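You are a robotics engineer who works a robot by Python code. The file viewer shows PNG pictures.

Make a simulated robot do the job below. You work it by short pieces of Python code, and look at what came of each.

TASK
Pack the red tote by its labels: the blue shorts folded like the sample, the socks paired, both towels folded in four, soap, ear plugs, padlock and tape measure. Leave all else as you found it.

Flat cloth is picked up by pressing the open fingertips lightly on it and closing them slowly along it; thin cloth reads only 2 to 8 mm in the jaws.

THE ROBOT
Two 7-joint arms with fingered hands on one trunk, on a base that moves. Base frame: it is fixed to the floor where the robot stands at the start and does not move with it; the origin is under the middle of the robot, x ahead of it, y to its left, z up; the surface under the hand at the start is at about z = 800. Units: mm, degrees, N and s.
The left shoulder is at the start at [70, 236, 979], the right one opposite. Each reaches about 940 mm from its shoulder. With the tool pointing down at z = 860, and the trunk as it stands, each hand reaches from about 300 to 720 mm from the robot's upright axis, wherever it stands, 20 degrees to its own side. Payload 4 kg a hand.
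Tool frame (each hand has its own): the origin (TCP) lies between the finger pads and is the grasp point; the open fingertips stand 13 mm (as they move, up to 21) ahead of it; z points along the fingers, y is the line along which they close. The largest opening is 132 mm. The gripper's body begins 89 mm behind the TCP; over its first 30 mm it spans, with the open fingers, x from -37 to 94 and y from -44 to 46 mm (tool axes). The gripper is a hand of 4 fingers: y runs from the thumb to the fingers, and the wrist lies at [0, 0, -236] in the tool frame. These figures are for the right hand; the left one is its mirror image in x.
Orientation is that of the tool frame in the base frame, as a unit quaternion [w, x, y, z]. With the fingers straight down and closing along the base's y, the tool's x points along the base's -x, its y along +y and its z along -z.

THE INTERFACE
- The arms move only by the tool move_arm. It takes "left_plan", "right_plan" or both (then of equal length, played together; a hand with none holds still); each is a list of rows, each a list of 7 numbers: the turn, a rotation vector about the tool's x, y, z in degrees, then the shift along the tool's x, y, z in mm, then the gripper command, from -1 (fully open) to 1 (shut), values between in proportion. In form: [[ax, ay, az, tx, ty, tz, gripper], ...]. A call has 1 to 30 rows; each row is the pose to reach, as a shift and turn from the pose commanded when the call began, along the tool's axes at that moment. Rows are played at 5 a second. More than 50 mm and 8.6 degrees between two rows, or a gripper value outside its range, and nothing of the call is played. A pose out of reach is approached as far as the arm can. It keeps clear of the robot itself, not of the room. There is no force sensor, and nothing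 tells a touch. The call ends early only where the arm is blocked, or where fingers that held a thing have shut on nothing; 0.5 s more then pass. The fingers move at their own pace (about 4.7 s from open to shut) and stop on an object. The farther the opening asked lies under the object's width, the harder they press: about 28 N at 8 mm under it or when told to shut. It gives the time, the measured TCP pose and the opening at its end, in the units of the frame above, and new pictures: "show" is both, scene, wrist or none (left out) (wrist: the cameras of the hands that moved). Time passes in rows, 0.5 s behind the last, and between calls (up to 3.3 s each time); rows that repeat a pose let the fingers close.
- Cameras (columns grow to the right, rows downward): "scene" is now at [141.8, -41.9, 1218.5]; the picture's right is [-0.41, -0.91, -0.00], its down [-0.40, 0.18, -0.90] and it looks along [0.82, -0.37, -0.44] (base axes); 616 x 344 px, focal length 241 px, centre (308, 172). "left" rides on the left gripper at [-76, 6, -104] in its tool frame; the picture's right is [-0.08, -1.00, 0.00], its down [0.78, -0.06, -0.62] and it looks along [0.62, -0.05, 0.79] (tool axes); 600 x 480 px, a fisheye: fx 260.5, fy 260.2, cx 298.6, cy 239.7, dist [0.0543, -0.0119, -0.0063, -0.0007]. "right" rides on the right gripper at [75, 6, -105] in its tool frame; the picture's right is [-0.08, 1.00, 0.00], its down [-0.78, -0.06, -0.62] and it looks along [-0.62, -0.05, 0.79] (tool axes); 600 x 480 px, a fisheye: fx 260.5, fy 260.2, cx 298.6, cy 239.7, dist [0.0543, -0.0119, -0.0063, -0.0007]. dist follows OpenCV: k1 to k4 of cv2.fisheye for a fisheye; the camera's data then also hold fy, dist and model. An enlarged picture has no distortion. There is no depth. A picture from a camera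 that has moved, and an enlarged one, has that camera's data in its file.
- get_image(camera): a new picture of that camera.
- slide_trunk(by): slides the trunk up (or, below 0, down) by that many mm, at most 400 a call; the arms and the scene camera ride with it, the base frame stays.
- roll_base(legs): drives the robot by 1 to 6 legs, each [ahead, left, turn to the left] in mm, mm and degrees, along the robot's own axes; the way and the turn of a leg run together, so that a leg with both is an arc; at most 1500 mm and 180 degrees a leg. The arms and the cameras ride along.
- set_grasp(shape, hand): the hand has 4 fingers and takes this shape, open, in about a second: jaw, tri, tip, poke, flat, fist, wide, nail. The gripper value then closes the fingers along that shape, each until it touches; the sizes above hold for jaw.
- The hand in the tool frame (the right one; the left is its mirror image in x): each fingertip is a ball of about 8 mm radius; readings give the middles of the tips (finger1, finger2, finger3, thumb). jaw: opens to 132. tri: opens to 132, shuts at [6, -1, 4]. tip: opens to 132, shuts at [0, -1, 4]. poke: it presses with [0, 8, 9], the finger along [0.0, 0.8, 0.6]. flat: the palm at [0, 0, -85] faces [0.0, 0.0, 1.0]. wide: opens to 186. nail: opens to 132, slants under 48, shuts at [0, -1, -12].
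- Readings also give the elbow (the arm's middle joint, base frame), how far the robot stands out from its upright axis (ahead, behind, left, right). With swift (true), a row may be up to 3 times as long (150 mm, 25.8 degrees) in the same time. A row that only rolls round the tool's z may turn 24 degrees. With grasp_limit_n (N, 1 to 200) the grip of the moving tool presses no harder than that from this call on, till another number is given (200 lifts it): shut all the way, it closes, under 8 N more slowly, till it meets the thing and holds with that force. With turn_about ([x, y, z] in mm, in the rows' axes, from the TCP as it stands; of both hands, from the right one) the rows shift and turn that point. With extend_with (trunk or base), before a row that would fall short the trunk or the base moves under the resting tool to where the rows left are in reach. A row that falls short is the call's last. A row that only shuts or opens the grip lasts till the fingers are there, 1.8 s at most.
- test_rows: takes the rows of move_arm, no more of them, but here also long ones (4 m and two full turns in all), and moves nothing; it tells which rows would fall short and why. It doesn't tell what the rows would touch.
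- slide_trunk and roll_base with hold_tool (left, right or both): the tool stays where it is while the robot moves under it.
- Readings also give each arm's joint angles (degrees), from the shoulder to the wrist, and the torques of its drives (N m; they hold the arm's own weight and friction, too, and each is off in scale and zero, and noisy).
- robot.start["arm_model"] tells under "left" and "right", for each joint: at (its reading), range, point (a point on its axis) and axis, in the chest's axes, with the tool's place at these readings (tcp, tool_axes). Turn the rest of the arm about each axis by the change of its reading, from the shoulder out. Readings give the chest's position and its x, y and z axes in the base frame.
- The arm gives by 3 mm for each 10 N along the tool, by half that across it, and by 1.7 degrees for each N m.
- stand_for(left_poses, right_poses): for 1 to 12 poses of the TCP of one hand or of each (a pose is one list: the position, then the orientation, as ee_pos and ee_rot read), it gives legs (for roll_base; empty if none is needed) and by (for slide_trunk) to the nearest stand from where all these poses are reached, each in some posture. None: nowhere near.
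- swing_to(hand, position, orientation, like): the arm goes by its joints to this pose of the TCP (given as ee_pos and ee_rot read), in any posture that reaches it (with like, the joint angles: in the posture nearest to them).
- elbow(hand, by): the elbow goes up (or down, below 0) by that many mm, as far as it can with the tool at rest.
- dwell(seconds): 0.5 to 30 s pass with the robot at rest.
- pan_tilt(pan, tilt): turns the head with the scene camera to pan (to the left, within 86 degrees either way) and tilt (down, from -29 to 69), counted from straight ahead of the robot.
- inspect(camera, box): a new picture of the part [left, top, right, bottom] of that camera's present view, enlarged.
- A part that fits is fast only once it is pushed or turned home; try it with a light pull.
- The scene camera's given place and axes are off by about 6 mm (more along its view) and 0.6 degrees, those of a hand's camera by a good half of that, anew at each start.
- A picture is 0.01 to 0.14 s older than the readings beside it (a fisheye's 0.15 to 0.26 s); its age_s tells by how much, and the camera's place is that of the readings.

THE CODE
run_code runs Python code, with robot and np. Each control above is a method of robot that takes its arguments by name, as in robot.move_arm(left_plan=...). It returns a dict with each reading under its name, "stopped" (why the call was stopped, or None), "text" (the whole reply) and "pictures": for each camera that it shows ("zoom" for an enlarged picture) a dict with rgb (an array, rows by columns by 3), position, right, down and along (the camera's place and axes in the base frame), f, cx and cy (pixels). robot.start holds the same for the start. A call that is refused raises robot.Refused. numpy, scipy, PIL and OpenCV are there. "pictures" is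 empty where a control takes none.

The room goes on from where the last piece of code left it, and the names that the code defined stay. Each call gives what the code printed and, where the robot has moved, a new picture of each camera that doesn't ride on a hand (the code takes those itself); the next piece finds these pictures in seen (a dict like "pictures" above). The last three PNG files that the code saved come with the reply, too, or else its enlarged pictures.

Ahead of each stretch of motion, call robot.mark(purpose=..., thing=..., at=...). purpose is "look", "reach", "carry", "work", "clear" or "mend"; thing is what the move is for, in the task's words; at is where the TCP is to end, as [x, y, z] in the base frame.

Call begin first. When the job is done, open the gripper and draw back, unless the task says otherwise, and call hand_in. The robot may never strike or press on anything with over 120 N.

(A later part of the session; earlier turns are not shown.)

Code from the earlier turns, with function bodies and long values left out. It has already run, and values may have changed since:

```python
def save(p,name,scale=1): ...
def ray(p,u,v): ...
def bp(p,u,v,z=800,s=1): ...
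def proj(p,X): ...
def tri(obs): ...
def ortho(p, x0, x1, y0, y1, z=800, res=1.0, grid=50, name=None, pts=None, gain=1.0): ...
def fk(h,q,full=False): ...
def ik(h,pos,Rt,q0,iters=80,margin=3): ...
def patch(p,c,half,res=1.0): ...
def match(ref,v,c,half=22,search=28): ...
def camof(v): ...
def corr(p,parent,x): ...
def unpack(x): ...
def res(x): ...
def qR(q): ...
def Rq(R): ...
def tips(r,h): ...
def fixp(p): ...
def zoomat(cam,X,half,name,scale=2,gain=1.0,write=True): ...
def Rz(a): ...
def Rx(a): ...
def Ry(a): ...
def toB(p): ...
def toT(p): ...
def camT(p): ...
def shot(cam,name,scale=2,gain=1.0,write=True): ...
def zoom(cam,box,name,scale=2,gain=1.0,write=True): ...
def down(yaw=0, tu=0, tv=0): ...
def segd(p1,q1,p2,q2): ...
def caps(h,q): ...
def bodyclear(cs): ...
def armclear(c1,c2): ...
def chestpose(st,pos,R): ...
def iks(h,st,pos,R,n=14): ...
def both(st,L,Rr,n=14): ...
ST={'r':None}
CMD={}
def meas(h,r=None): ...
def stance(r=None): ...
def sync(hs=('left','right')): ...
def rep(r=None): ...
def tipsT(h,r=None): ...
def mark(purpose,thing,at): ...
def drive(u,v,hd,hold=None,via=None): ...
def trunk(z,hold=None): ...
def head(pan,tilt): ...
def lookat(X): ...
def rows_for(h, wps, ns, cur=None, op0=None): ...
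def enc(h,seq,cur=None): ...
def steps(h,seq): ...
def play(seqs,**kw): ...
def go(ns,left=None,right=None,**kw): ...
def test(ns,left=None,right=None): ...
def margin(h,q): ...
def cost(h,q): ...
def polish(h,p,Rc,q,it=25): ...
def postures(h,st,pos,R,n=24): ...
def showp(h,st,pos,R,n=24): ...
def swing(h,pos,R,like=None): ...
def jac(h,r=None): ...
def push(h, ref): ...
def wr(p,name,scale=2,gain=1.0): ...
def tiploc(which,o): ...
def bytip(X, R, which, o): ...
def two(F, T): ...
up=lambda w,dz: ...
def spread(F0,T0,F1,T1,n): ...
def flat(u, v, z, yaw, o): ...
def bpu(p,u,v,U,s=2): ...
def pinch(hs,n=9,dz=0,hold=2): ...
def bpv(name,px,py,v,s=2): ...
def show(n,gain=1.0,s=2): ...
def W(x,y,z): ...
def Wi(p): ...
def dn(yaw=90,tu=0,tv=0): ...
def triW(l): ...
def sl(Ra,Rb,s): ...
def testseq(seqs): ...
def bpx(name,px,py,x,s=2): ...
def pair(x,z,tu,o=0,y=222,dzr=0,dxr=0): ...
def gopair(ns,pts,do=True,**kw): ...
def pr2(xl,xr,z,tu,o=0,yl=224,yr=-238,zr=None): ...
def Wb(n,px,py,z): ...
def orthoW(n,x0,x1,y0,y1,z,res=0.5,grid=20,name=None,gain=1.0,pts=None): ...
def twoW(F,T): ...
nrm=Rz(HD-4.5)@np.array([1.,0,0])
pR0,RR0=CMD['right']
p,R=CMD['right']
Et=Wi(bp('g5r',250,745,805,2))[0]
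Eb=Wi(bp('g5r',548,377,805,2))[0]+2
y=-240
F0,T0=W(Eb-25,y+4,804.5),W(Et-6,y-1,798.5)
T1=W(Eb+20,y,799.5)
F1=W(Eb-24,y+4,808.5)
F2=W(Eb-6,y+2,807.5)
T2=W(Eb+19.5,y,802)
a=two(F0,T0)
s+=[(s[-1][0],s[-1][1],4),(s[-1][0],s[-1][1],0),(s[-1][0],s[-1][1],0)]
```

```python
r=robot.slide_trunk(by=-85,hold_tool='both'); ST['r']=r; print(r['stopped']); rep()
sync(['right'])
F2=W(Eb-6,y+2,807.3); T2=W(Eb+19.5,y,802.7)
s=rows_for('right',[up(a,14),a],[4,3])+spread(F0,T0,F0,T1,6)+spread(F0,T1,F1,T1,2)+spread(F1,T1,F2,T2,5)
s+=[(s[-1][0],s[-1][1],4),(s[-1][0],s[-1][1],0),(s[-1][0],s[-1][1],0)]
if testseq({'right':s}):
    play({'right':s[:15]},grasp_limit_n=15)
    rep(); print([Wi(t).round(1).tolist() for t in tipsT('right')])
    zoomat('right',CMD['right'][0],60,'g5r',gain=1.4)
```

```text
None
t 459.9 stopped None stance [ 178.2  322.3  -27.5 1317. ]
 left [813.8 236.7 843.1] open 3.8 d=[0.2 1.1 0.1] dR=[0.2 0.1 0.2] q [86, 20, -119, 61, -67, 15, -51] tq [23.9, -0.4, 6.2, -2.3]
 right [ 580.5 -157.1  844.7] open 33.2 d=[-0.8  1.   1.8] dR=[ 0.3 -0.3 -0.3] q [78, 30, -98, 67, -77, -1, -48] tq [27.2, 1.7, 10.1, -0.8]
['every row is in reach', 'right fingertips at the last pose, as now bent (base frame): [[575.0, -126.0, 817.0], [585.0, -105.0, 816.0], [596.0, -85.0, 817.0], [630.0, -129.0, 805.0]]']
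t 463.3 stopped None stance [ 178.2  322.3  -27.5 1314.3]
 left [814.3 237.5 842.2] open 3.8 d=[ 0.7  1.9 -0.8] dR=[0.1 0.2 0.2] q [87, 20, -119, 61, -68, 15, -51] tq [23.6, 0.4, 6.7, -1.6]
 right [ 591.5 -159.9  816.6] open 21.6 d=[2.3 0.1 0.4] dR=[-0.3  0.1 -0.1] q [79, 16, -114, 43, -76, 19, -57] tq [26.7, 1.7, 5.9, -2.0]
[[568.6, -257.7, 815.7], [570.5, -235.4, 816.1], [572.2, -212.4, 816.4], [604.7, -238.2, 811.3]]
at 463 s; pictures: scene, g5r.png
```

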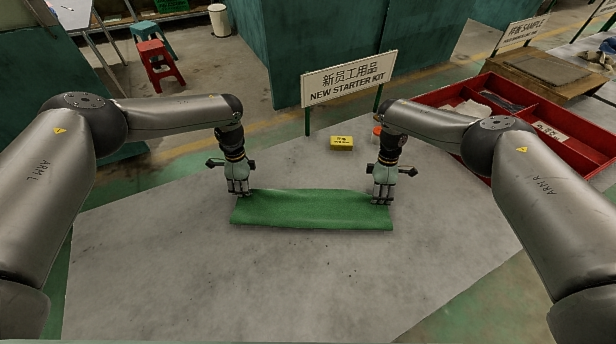

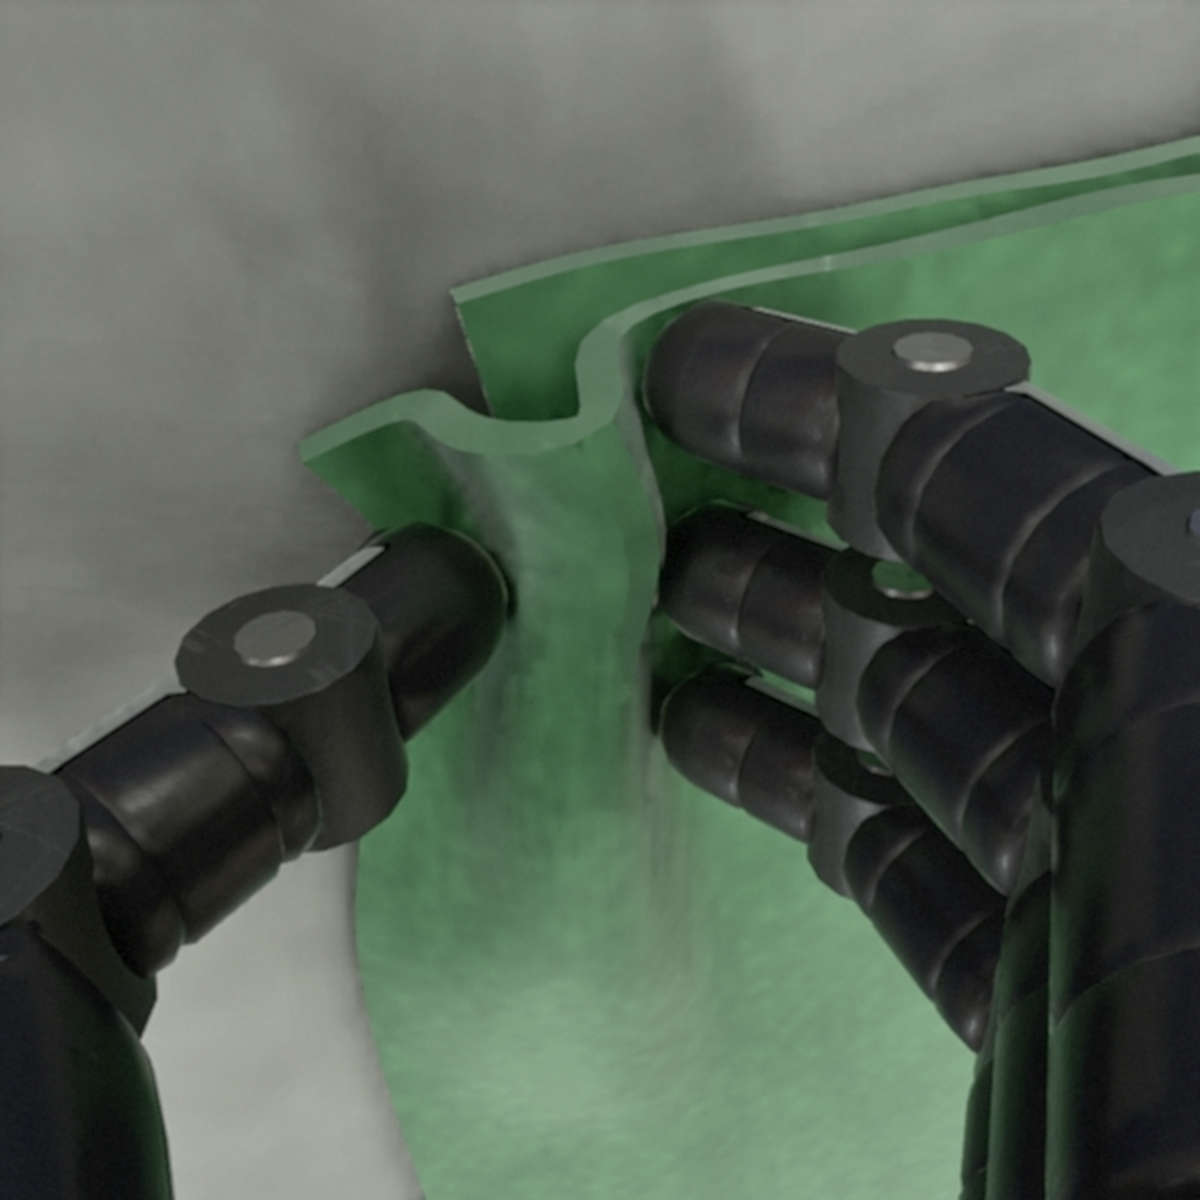

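```python
Eb2=Wi(bp('g5r',452,292,805,2))[0]+2; print(Eb2)
Fc=W(566,y+4,808.5); Tc=W(608,y,799.5)
F2=W(Eb2-6,y+2,808); T2=W(Eb2+19.5,y,803)
s=spread(Fc,Tc,F2,T2,6)
s+=[(s[-1][0],s[-1][1],4),(s[-1][0],s[-1][1],0),(s[-1][0],s[-1][1],0)]
print([round(x[2],1) for x in s])
if testseq({'right':s}):
    play({'right':s},grasp_limit_n=15)
    rep(); print([Wi(t).round(1).tolist() for t in tipsT('right')])
    zoomat('right',CMD['right'][0],60,'g5',gain=1.4)
    pR0,RR0=CMD['right']
    go([4],right=[(pR0-nrm*14+[0,0,25],dn(85.5,-6,0),0)])
    rep()
    zoomat('right',CMD['right'][0],60,'g5r',gain=1.4)
```

```text
595.0524124061225
[np.float64(23.0), np.float64(20.2), np.float64(17.3), np.float64(14.5), np.float64(11.6), np.float64(8.8), 4, 0, 0]
['every row is in reach', 'right fingertips at the last pose, as now bent (base frame): [[587.0, -131.0, 816.0], [598.0, -111.0, 816.0], [608.0, -91.0, 816.0], [628.0, -127.0, 811.0]]']
t 465.5 stopped None stance [ 178.2  322.3  -27.5 1315.1]
 left [814.  237.4 842.6] open 3.8 d=[ 0.4  1.8 -0.4] dR=[0.2 0.1 0.2] q [86, 20, -119, 61, -67, 15, -51] tq [23.1, -0.2, 6.2, -1.8]
 right [ 604.4 -168.2  816.9] open 8.8 d=[ 2.1 -0.3 -0.8] dR=[-0.2  0.2  0. ] q [79, 7, -129, 28, -73, 37, -60] tq [29.3, 1.5, 3.9, -3.6]
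[[594.8, -260.7, 815.7], [587.8, -237.3, 815.0], [595.0, -214.4, 815.4], [610.9, -238.3, 815.2]]
t 466.8 stopped None stance [ 178.2  322.3  -27.5 1315. ]
 left [813.8 237.  842.7] open 3.8 d=[ 0.2  1.4 -0.3] dR=[0.2 0.1 0.2] q [86, 20, -119, 61, -67, 15, -51] tq [22.9, -0.0, 6.2, -2.0]
 right [ 590.7 -160.4  841. ] open 4.6 d=[ 0.3  0.1 -1.7] dR=[-0.  -0.1  0.1] q [84, 27, -111, 66, -70, 8, -46] tq [27.2, 1.1, 9.3, -1.1]
at 467 s; pictures: scene, g5.png, g5r.png
```

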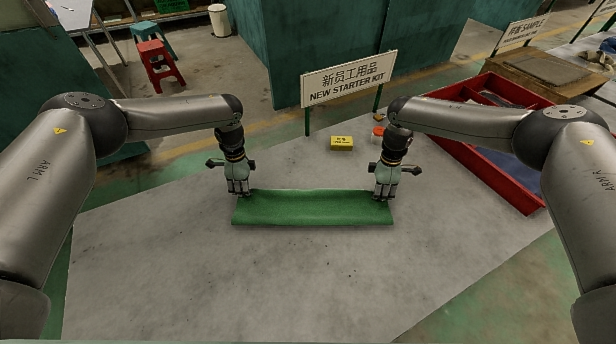

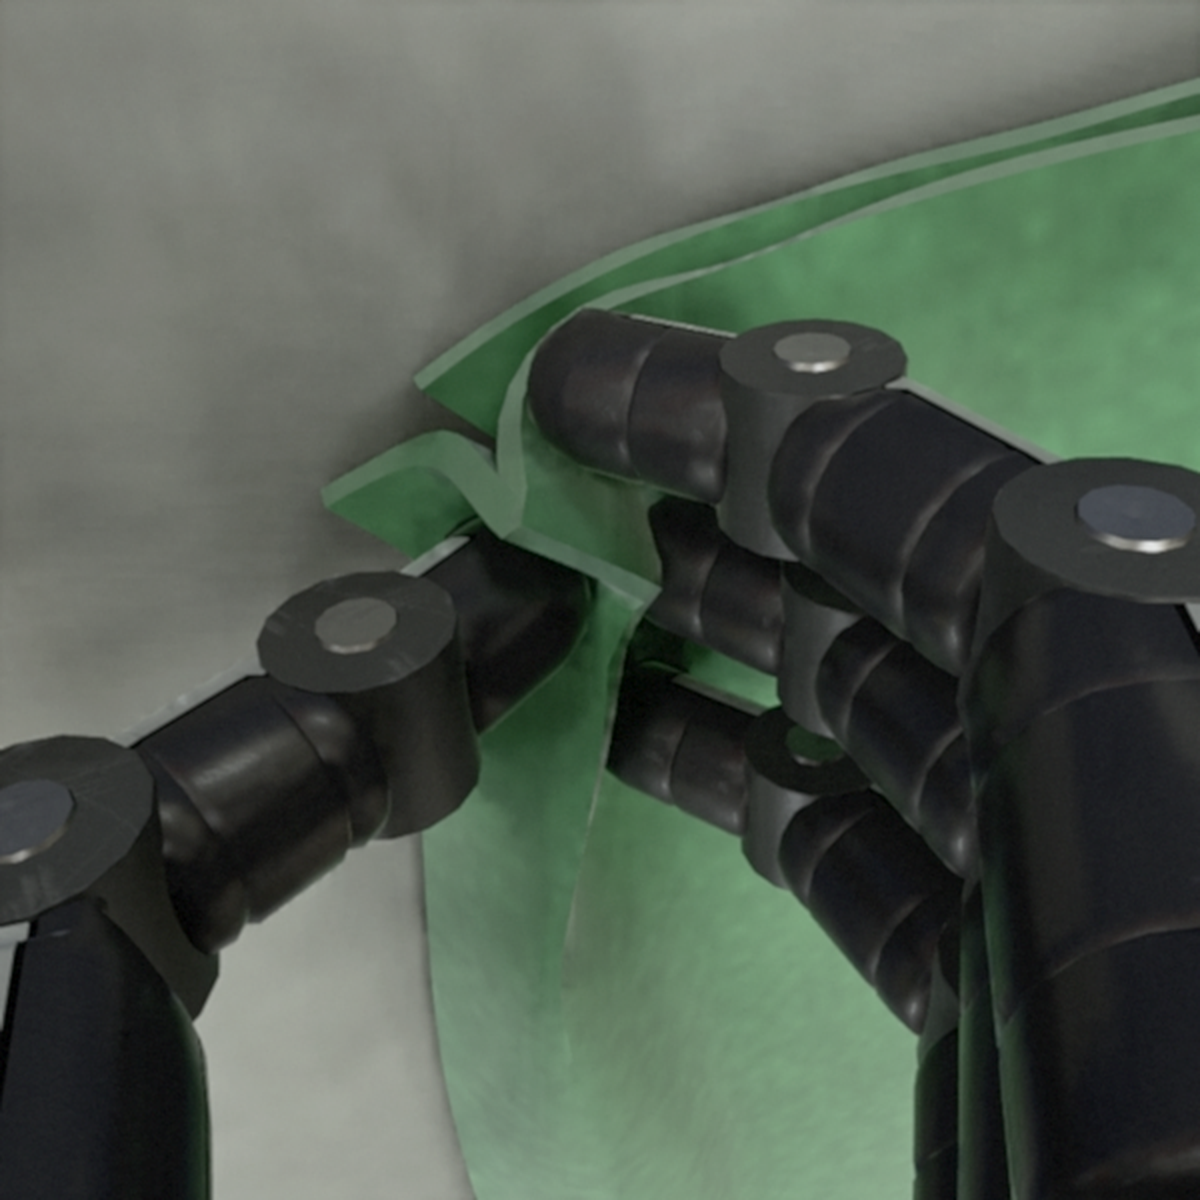

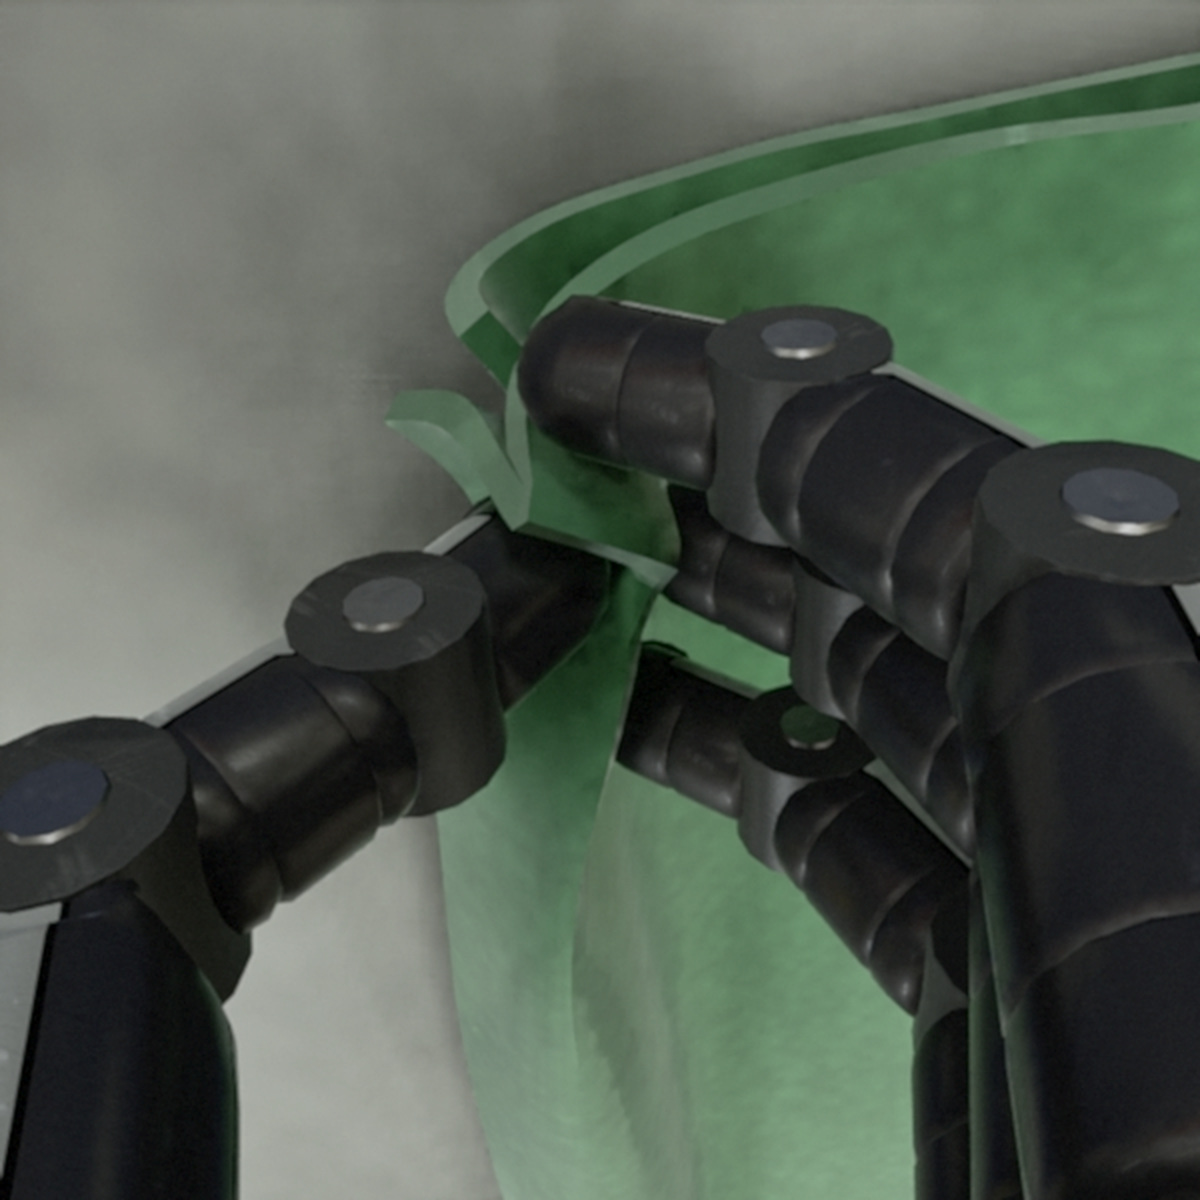

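```python
print(Wi(CMD['left'][0]),Wi(CMD['right'][0]))
gopair([7],[((W(560,216,890),dn(88,0,0),0),(W(545,-236,890),dn(88,0,0),0))])
rep()
shot('right','r_g',gain=1.3); shot('left','l_g',gain=1.3)
zoomat('scene',W(550,0,840),330,'g5',gain=1.6)
```

```text
[603.6 216.5 843. ] [ 588.6 -238.   842.7]
left max step [11.7  1.3]
right max step [11.8  1.2]
every row is in reach
left fingertips at the last pose, as now bent (base frame): [[760.0, 338.0, 888.0], [742.0, 321.0, 884.0], [741.0, 296.0, 886.0], [759.0, 313.0, 888.0]]
right fingertips at the last pose, as now bent (base frame): [[550.0, -114.0, 887.0], [549.0, -88.0, 883.0], [566.0, -70.0, 885.0], [568.0, -97.0, 888.0]]
t 469.6 stopped None stance [ 178.2  322.3  -27.5 1315. ]
 left [775.7 255.3 890. ] open 3.8 d=[ 1.  0. -0.] dR=[ 0.2  0.3 -0.1] q [92, 34, -113, 88, -68, 2, -37] tq [20.3, -0.4, 8.1, -0.9]
 right [ 553.3 -137.8  888.7] open 4.6 d=[ 0.6  0.8 -1.3] dR=[-0.2  0.1 -0.1] q [88, 39, -107, 92, -72, -2, -36] tq [24.4, 1.4, 11.5, -0.2]
at 470 s; pictures: scene, r_g.png, l_g.png, g5.png
```

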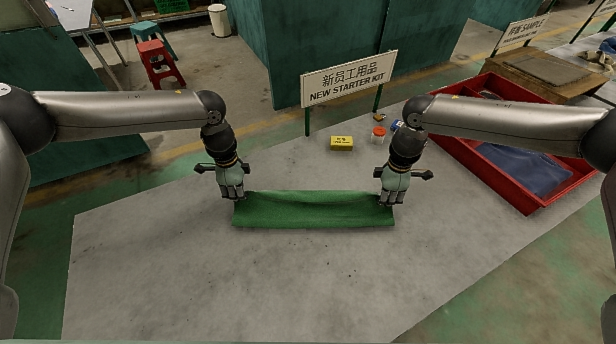

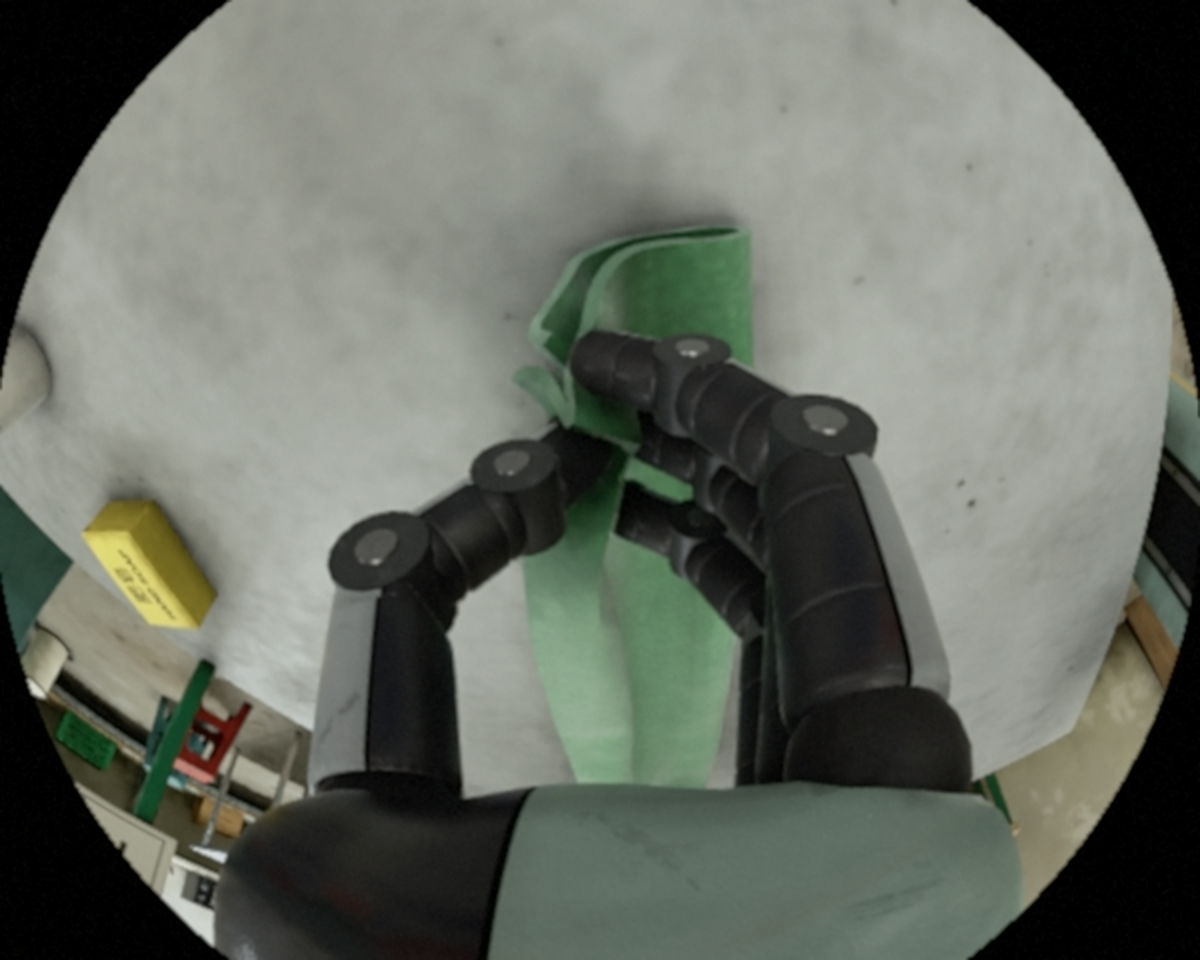

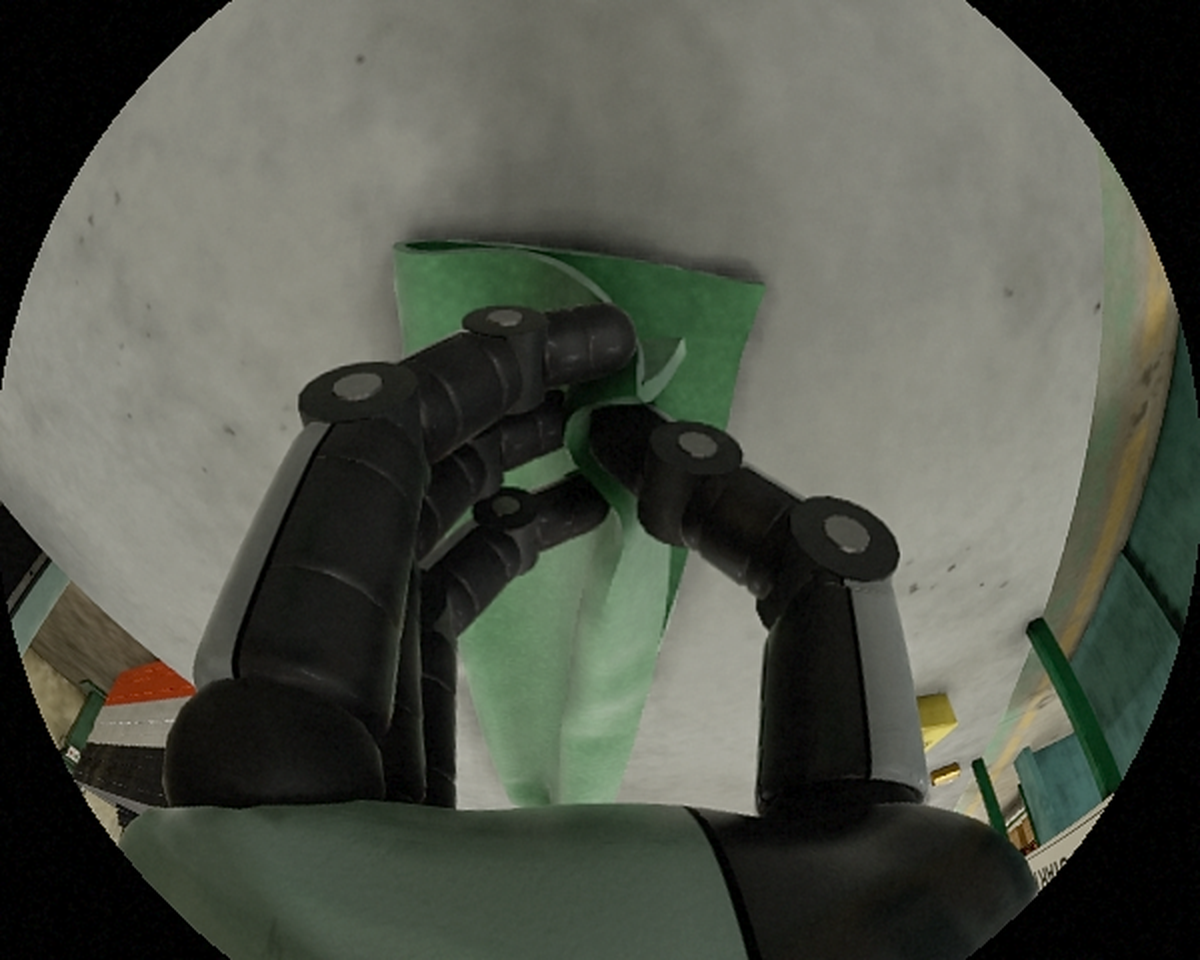

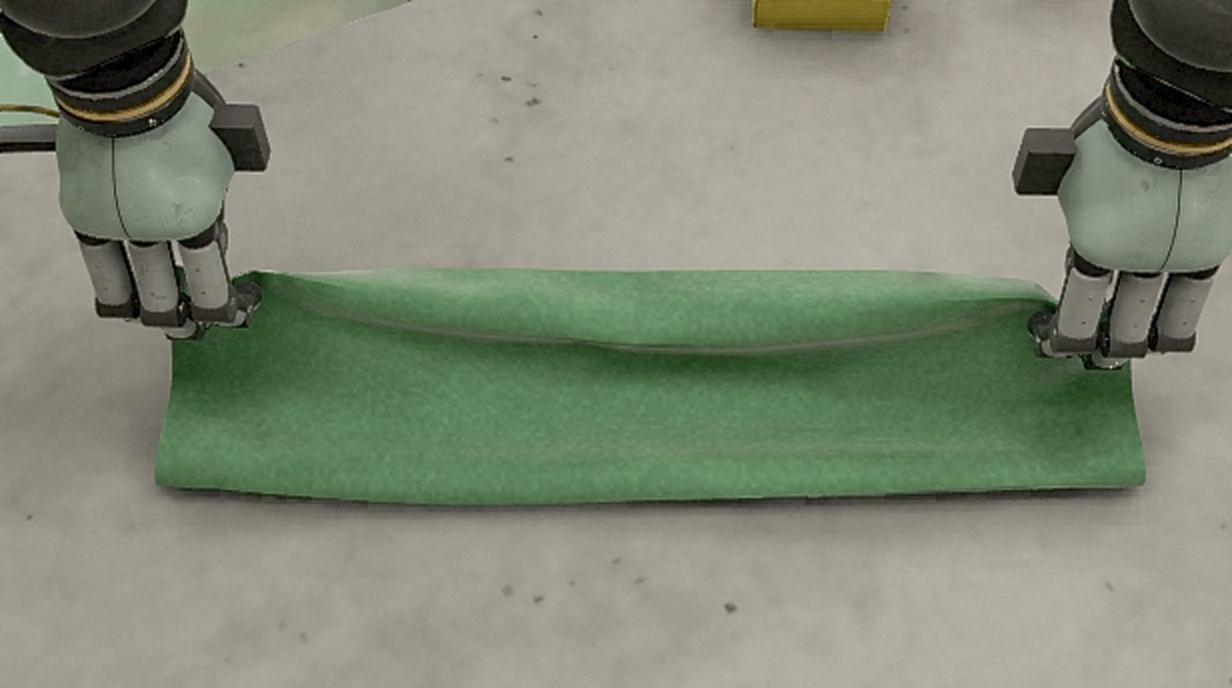

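```python
p,R=CMD['right']
play({'right':[(p+[0,0,2*i],R,0) for i in range(1,5)]},grasp_limit_n=2)
rep()
shot('right','r_g',gain=1.3)
```

```text
t 471.1 stopped None stance [ 178.2  322.3  -27.5 1315. ]
 left [775.6 255.4 890. ] open 3.8 d=[ 0.9  0.1 -0. ] dR=[ 0.3  0.2 -0.1] q [92, 34, -113, 88, -68, 2, -37] tq [20.8, -0.5, 8.7, -1.0]
 right [ 553.1 -137.9  897.2] open 2.4 d=[ 0.4  0.8 -0.8] dR=[-0.3 -0.  -0.1] q [89, 39, -107, 92, -72, -2, -35] tq [24.9, 1.4, 11.6, -0.6]
at 471 s; pictures: scene, r_g.png
```

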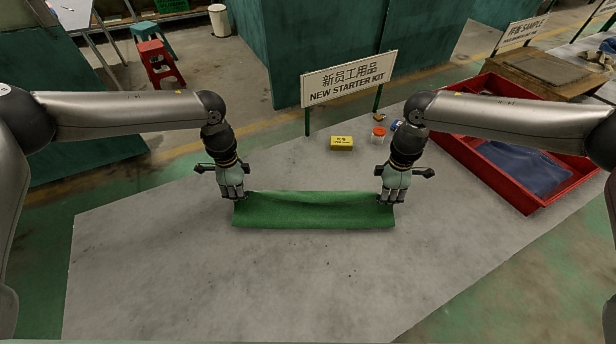

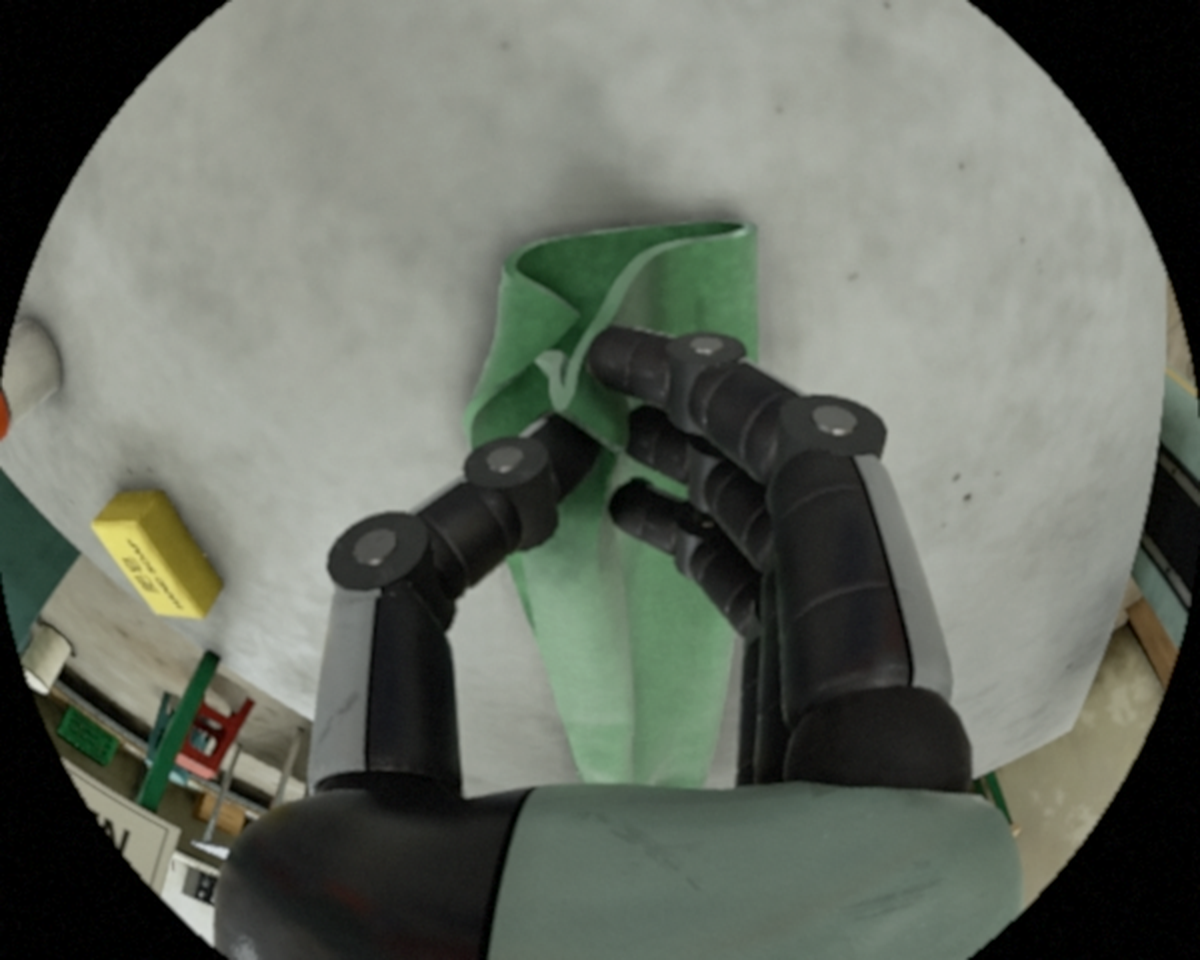

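```python
zoomat('right',W(565,-250,820),80,'g5r',gain=1.4)
zoomat('scene',W(570,-240,830),110,'g5',gain=1.6)
print('tip',[Wb('r_g',577,313,z) for z in (812,822,832)],'loop',[Wb('r_g',504,268,z) for z in (808,815)],'other',[Wb('r_g',467,420,z) for z in (805,815)],'fold',Wb('r_g',757,228,810))
```

```text
tip [[555.0, -246.0], [554.0, -249.0], [553.0, -253.0]] loop [[580.0, -267.0], [578.0, -268.0]] other [[612.0, -200.0], [608.0, -206.0]] fold [485.0, -272.0]
at 471 s; pictures: g5r.png, g5.png
```

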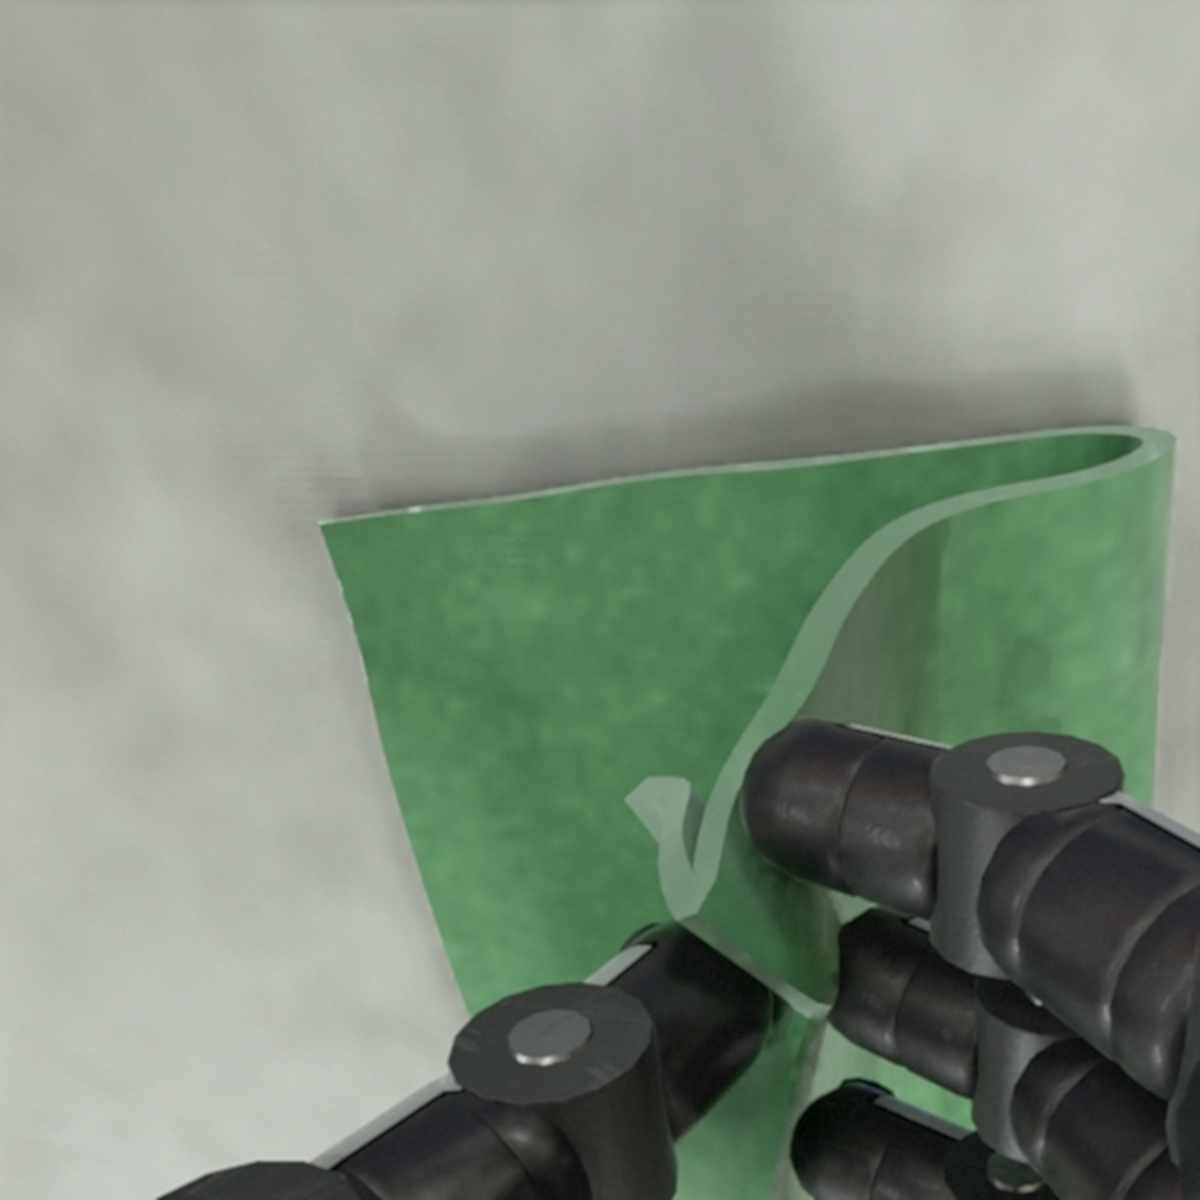

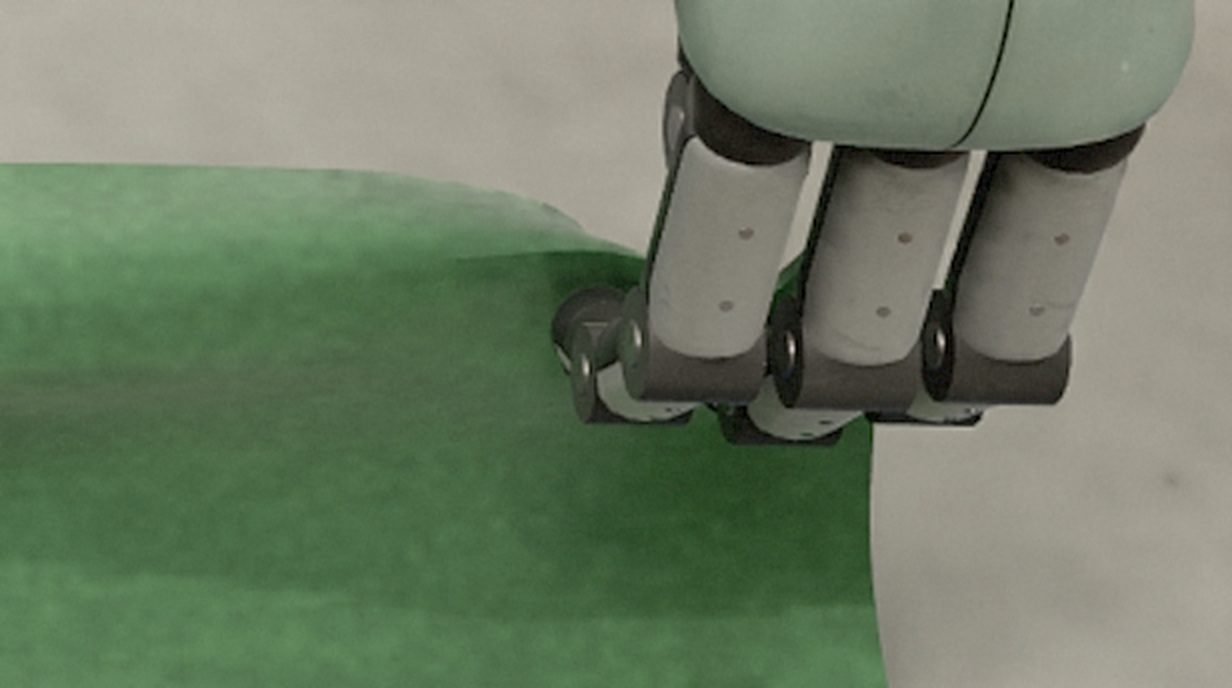

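```python
shot('left','l_g',write=False)
EL=Wb('l_g',764,285,805); ER=Wb('g5r',320,522,805); print(EL,ER)
def pe(d,z,tu,o=0,dl=0,dr=0,yl=217,yr=-239): return (W(EL[0]-2-d+dl,yl,z),dn(89,tu,0),o),(W(ER[0]-d+dr,yr,z),dn(89,tu,0),o)
gopair([5,5],[pe(112,925,4),pe(168,928,8)],grasp_limit_n=12)
rep()
shot('right','r_g',gain=1.3); shot('left','l_g',gain=1.3)
zoomat('scene',W(530,0,850),330,'g5',gain=1.6)
```

```text
[621.0, 232.0] [612.0, -276.0]
left max step [14.4  0.9]
right max step [12.1  0.9]
every row is in reach
left fingertips at the last pose, as now bent (base frame): [[660.0, 381.0, 926.0], [642.0, 364.0, 920.0], [642.0, 339.0, 924.0], [659.0, 357.0, 928.0]]
right fingertips at the last pose, as now bent (base frame): [[452.0, -75.0, 920.0], [457.0, -52.0, 919.0], [470.0, -33.0, 921.0], [477.0, -61.0, 925.0]]
t 473.9 stopped None stance [ 178.2  322.3  -27.5 1315.8]
 left [679.7 306.3 928.1] open 1.6 d=[ 1.2 -0.2  0.1] dR=[0.3 0.1 0.1] q [96, 47, -112, 123, -71, -14, -17] tq [15.6, -0.9, 8.2, -0.0]
 right [462.3 -94.  926.9] open 1.8 d=[ 0.5  0.7 -1.1] dR=[-0.2  0.1 -0.1] q [93, 52, -110, 124, -72, -16, -19] tq [18.6, 0.2, 10.4, 0.0]
at 475 s; pictures: scene, r_g.png, l_g.png, g5.png
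```

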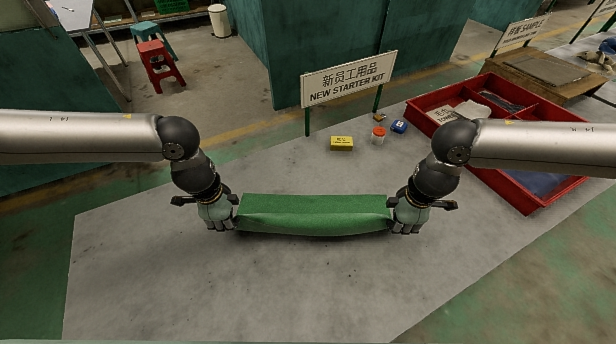

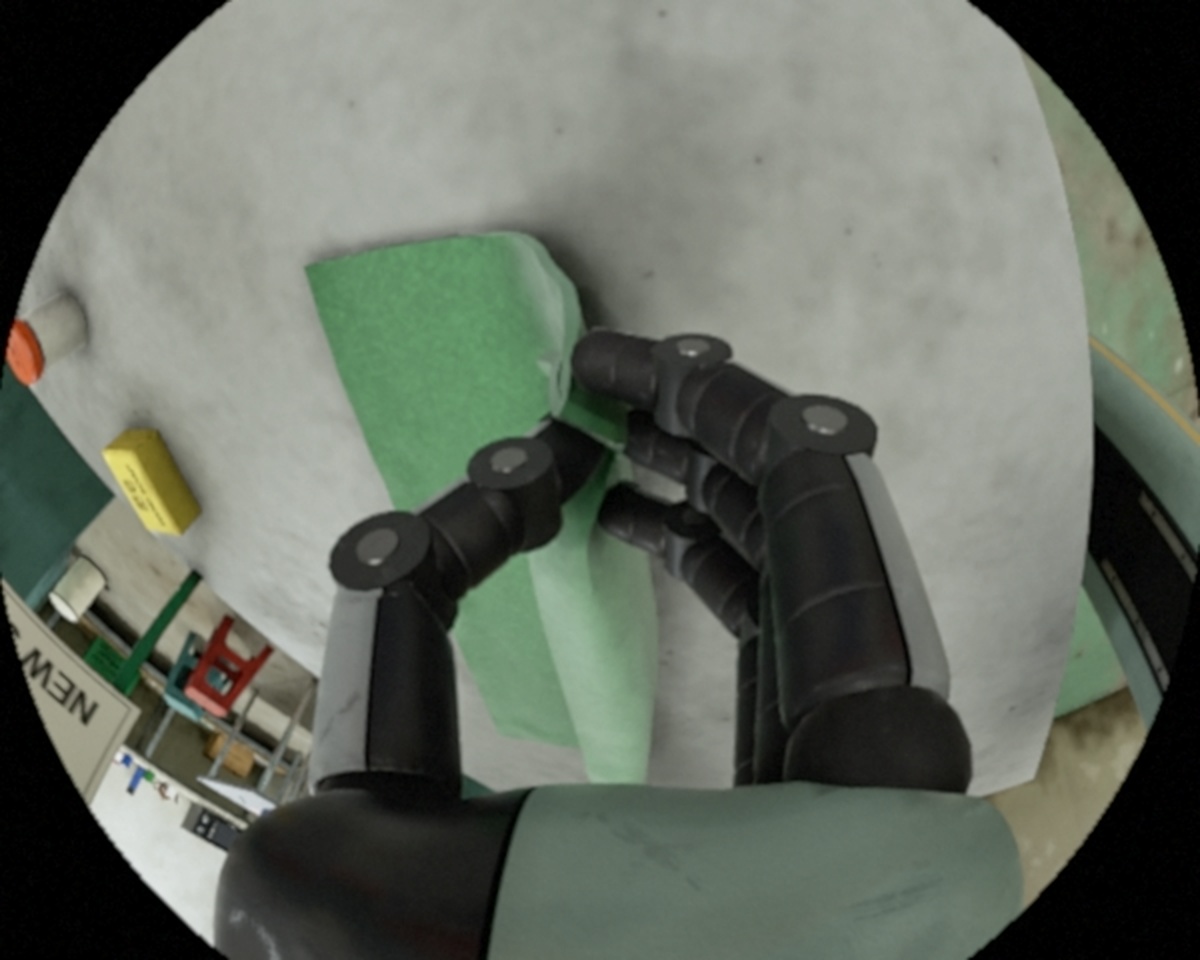

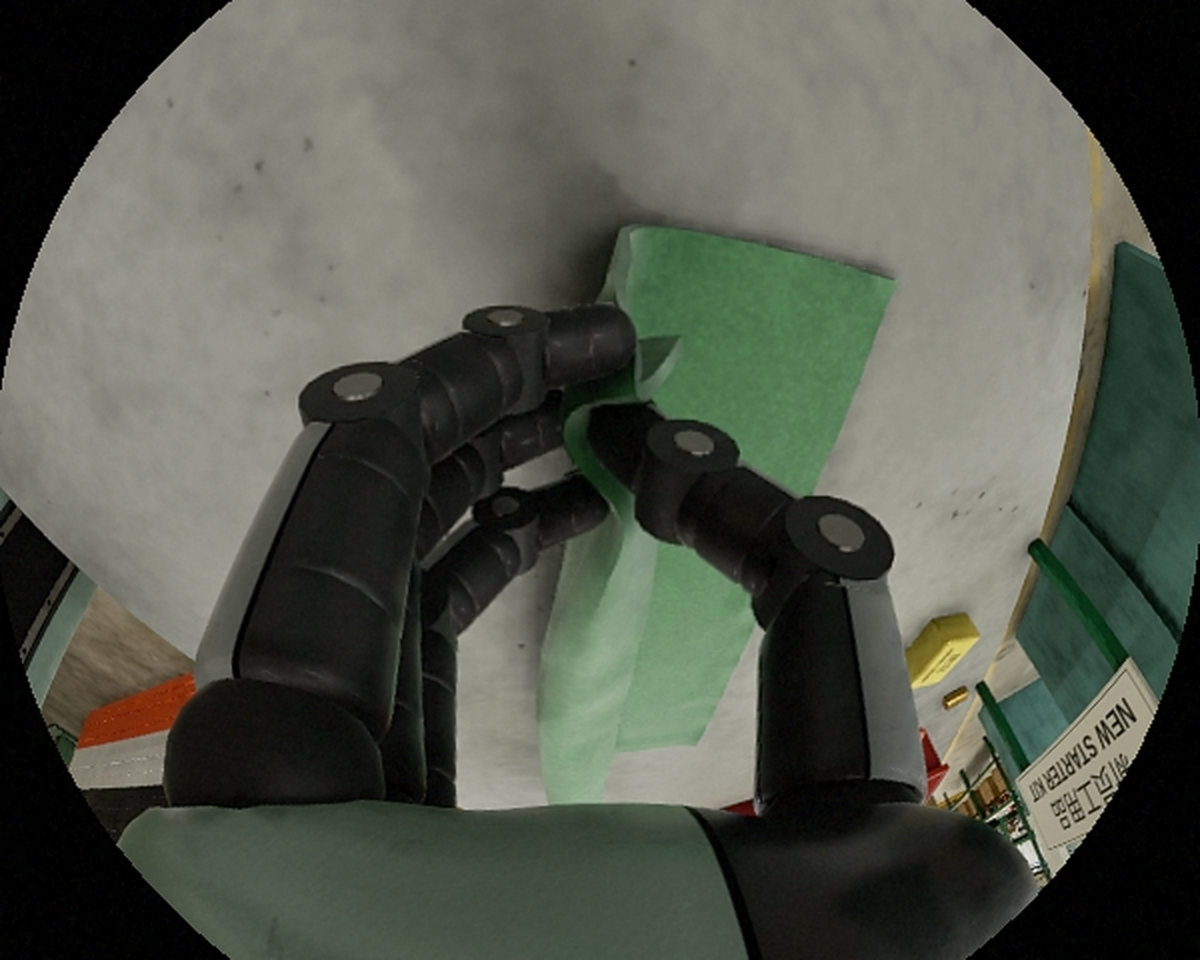

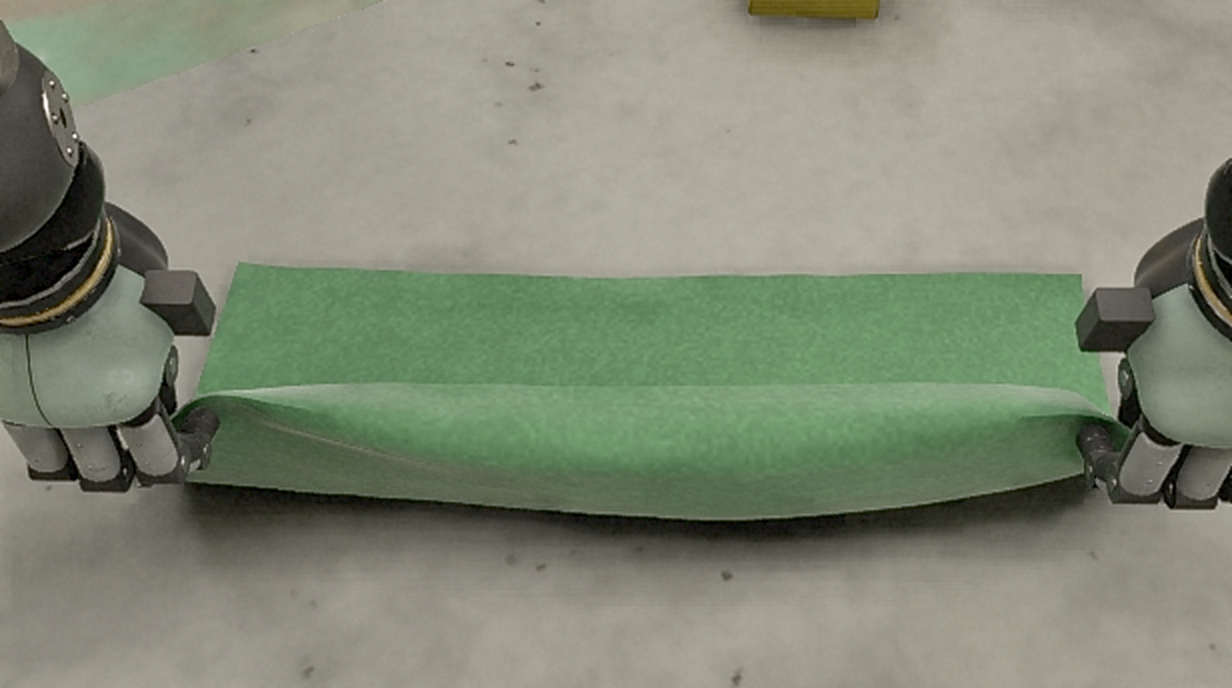

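```python
EL=Wb('l_g',895,280,805); ER=Wb('r_g',306,268,805); print(EL,ER,Wb('g5',239,263,805),Wb('g5',1081,275,805),Wb('g5',660,279,805))
EL=[(EL[0]+Wb('g5',239,263,805)[0])/2,EL[1]]; ER=[(ER[0]+Wb('g5',1081,275,805)[0])/2,ER[1]]
mark('work','green towel',W(ER[0]-48,-249,822))
k=dict(yl=209,yr=-248)
gopair([3,4,4,3,3],[pe(163,906,6,yl=214,yr=-242),pe(124,898,3,yl=211,yr=-246),pe(80,868,0,**k),pe(54,840,0,**k),pe(48,822,0,**k)])
rep()
shot('right','r_g',gain=1.3); shot('left','l_g',gain=1.3)
zoomat('scene',W(540,0,820),330,'g5',gain=1.6)
```

```text
[621.0, 232.0] [615.0, -276.0] [616.0, 232.0] [609.0, -276.0] [606.0, -23.0]
left max step [14.3  1. ]
right max step [14.3  1. ]
every row is in reach
left fingertips at the last pose, as now bent (base frame): [[766.0, 328.0, 820.0], [746.0, 312.0, 816.0], [745.0, 287.0, 818.0], [764.0, 304.0, 819.0]]
right fingertips at the last pose, as now bent (base frame): [[562.0, -132.0, 818.0], [563.0, -108.0, 815.0], [579.0, -89.0, 817.0], [582.0, -116.0, 818.0]]
t 478.5 stopped None stance [ 178.2  322.3  -27.5 1314.5]
 left [779.8 244.8 823. ] open 1.8 d=[ 0.8 -0.4  1. ] dR=[ 0.3 -0.1  0. ] q [84, 29, -115, 79, -62, 0, -39] tq [19.2, 0.8, 6.3, -0.8]
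 right [ 564.5 -157.9  822.3] open 0.8 d=[0.5 0.2 0.3] dR=[-0.1 -0.1  0.1] q [84, 35, -113, 80, -62, -1, -43] tq [23.6, 2.0, 8.8, 0.1]
at 479 s; pictures: scene, r_g.png, l_g.png, g5.png
```

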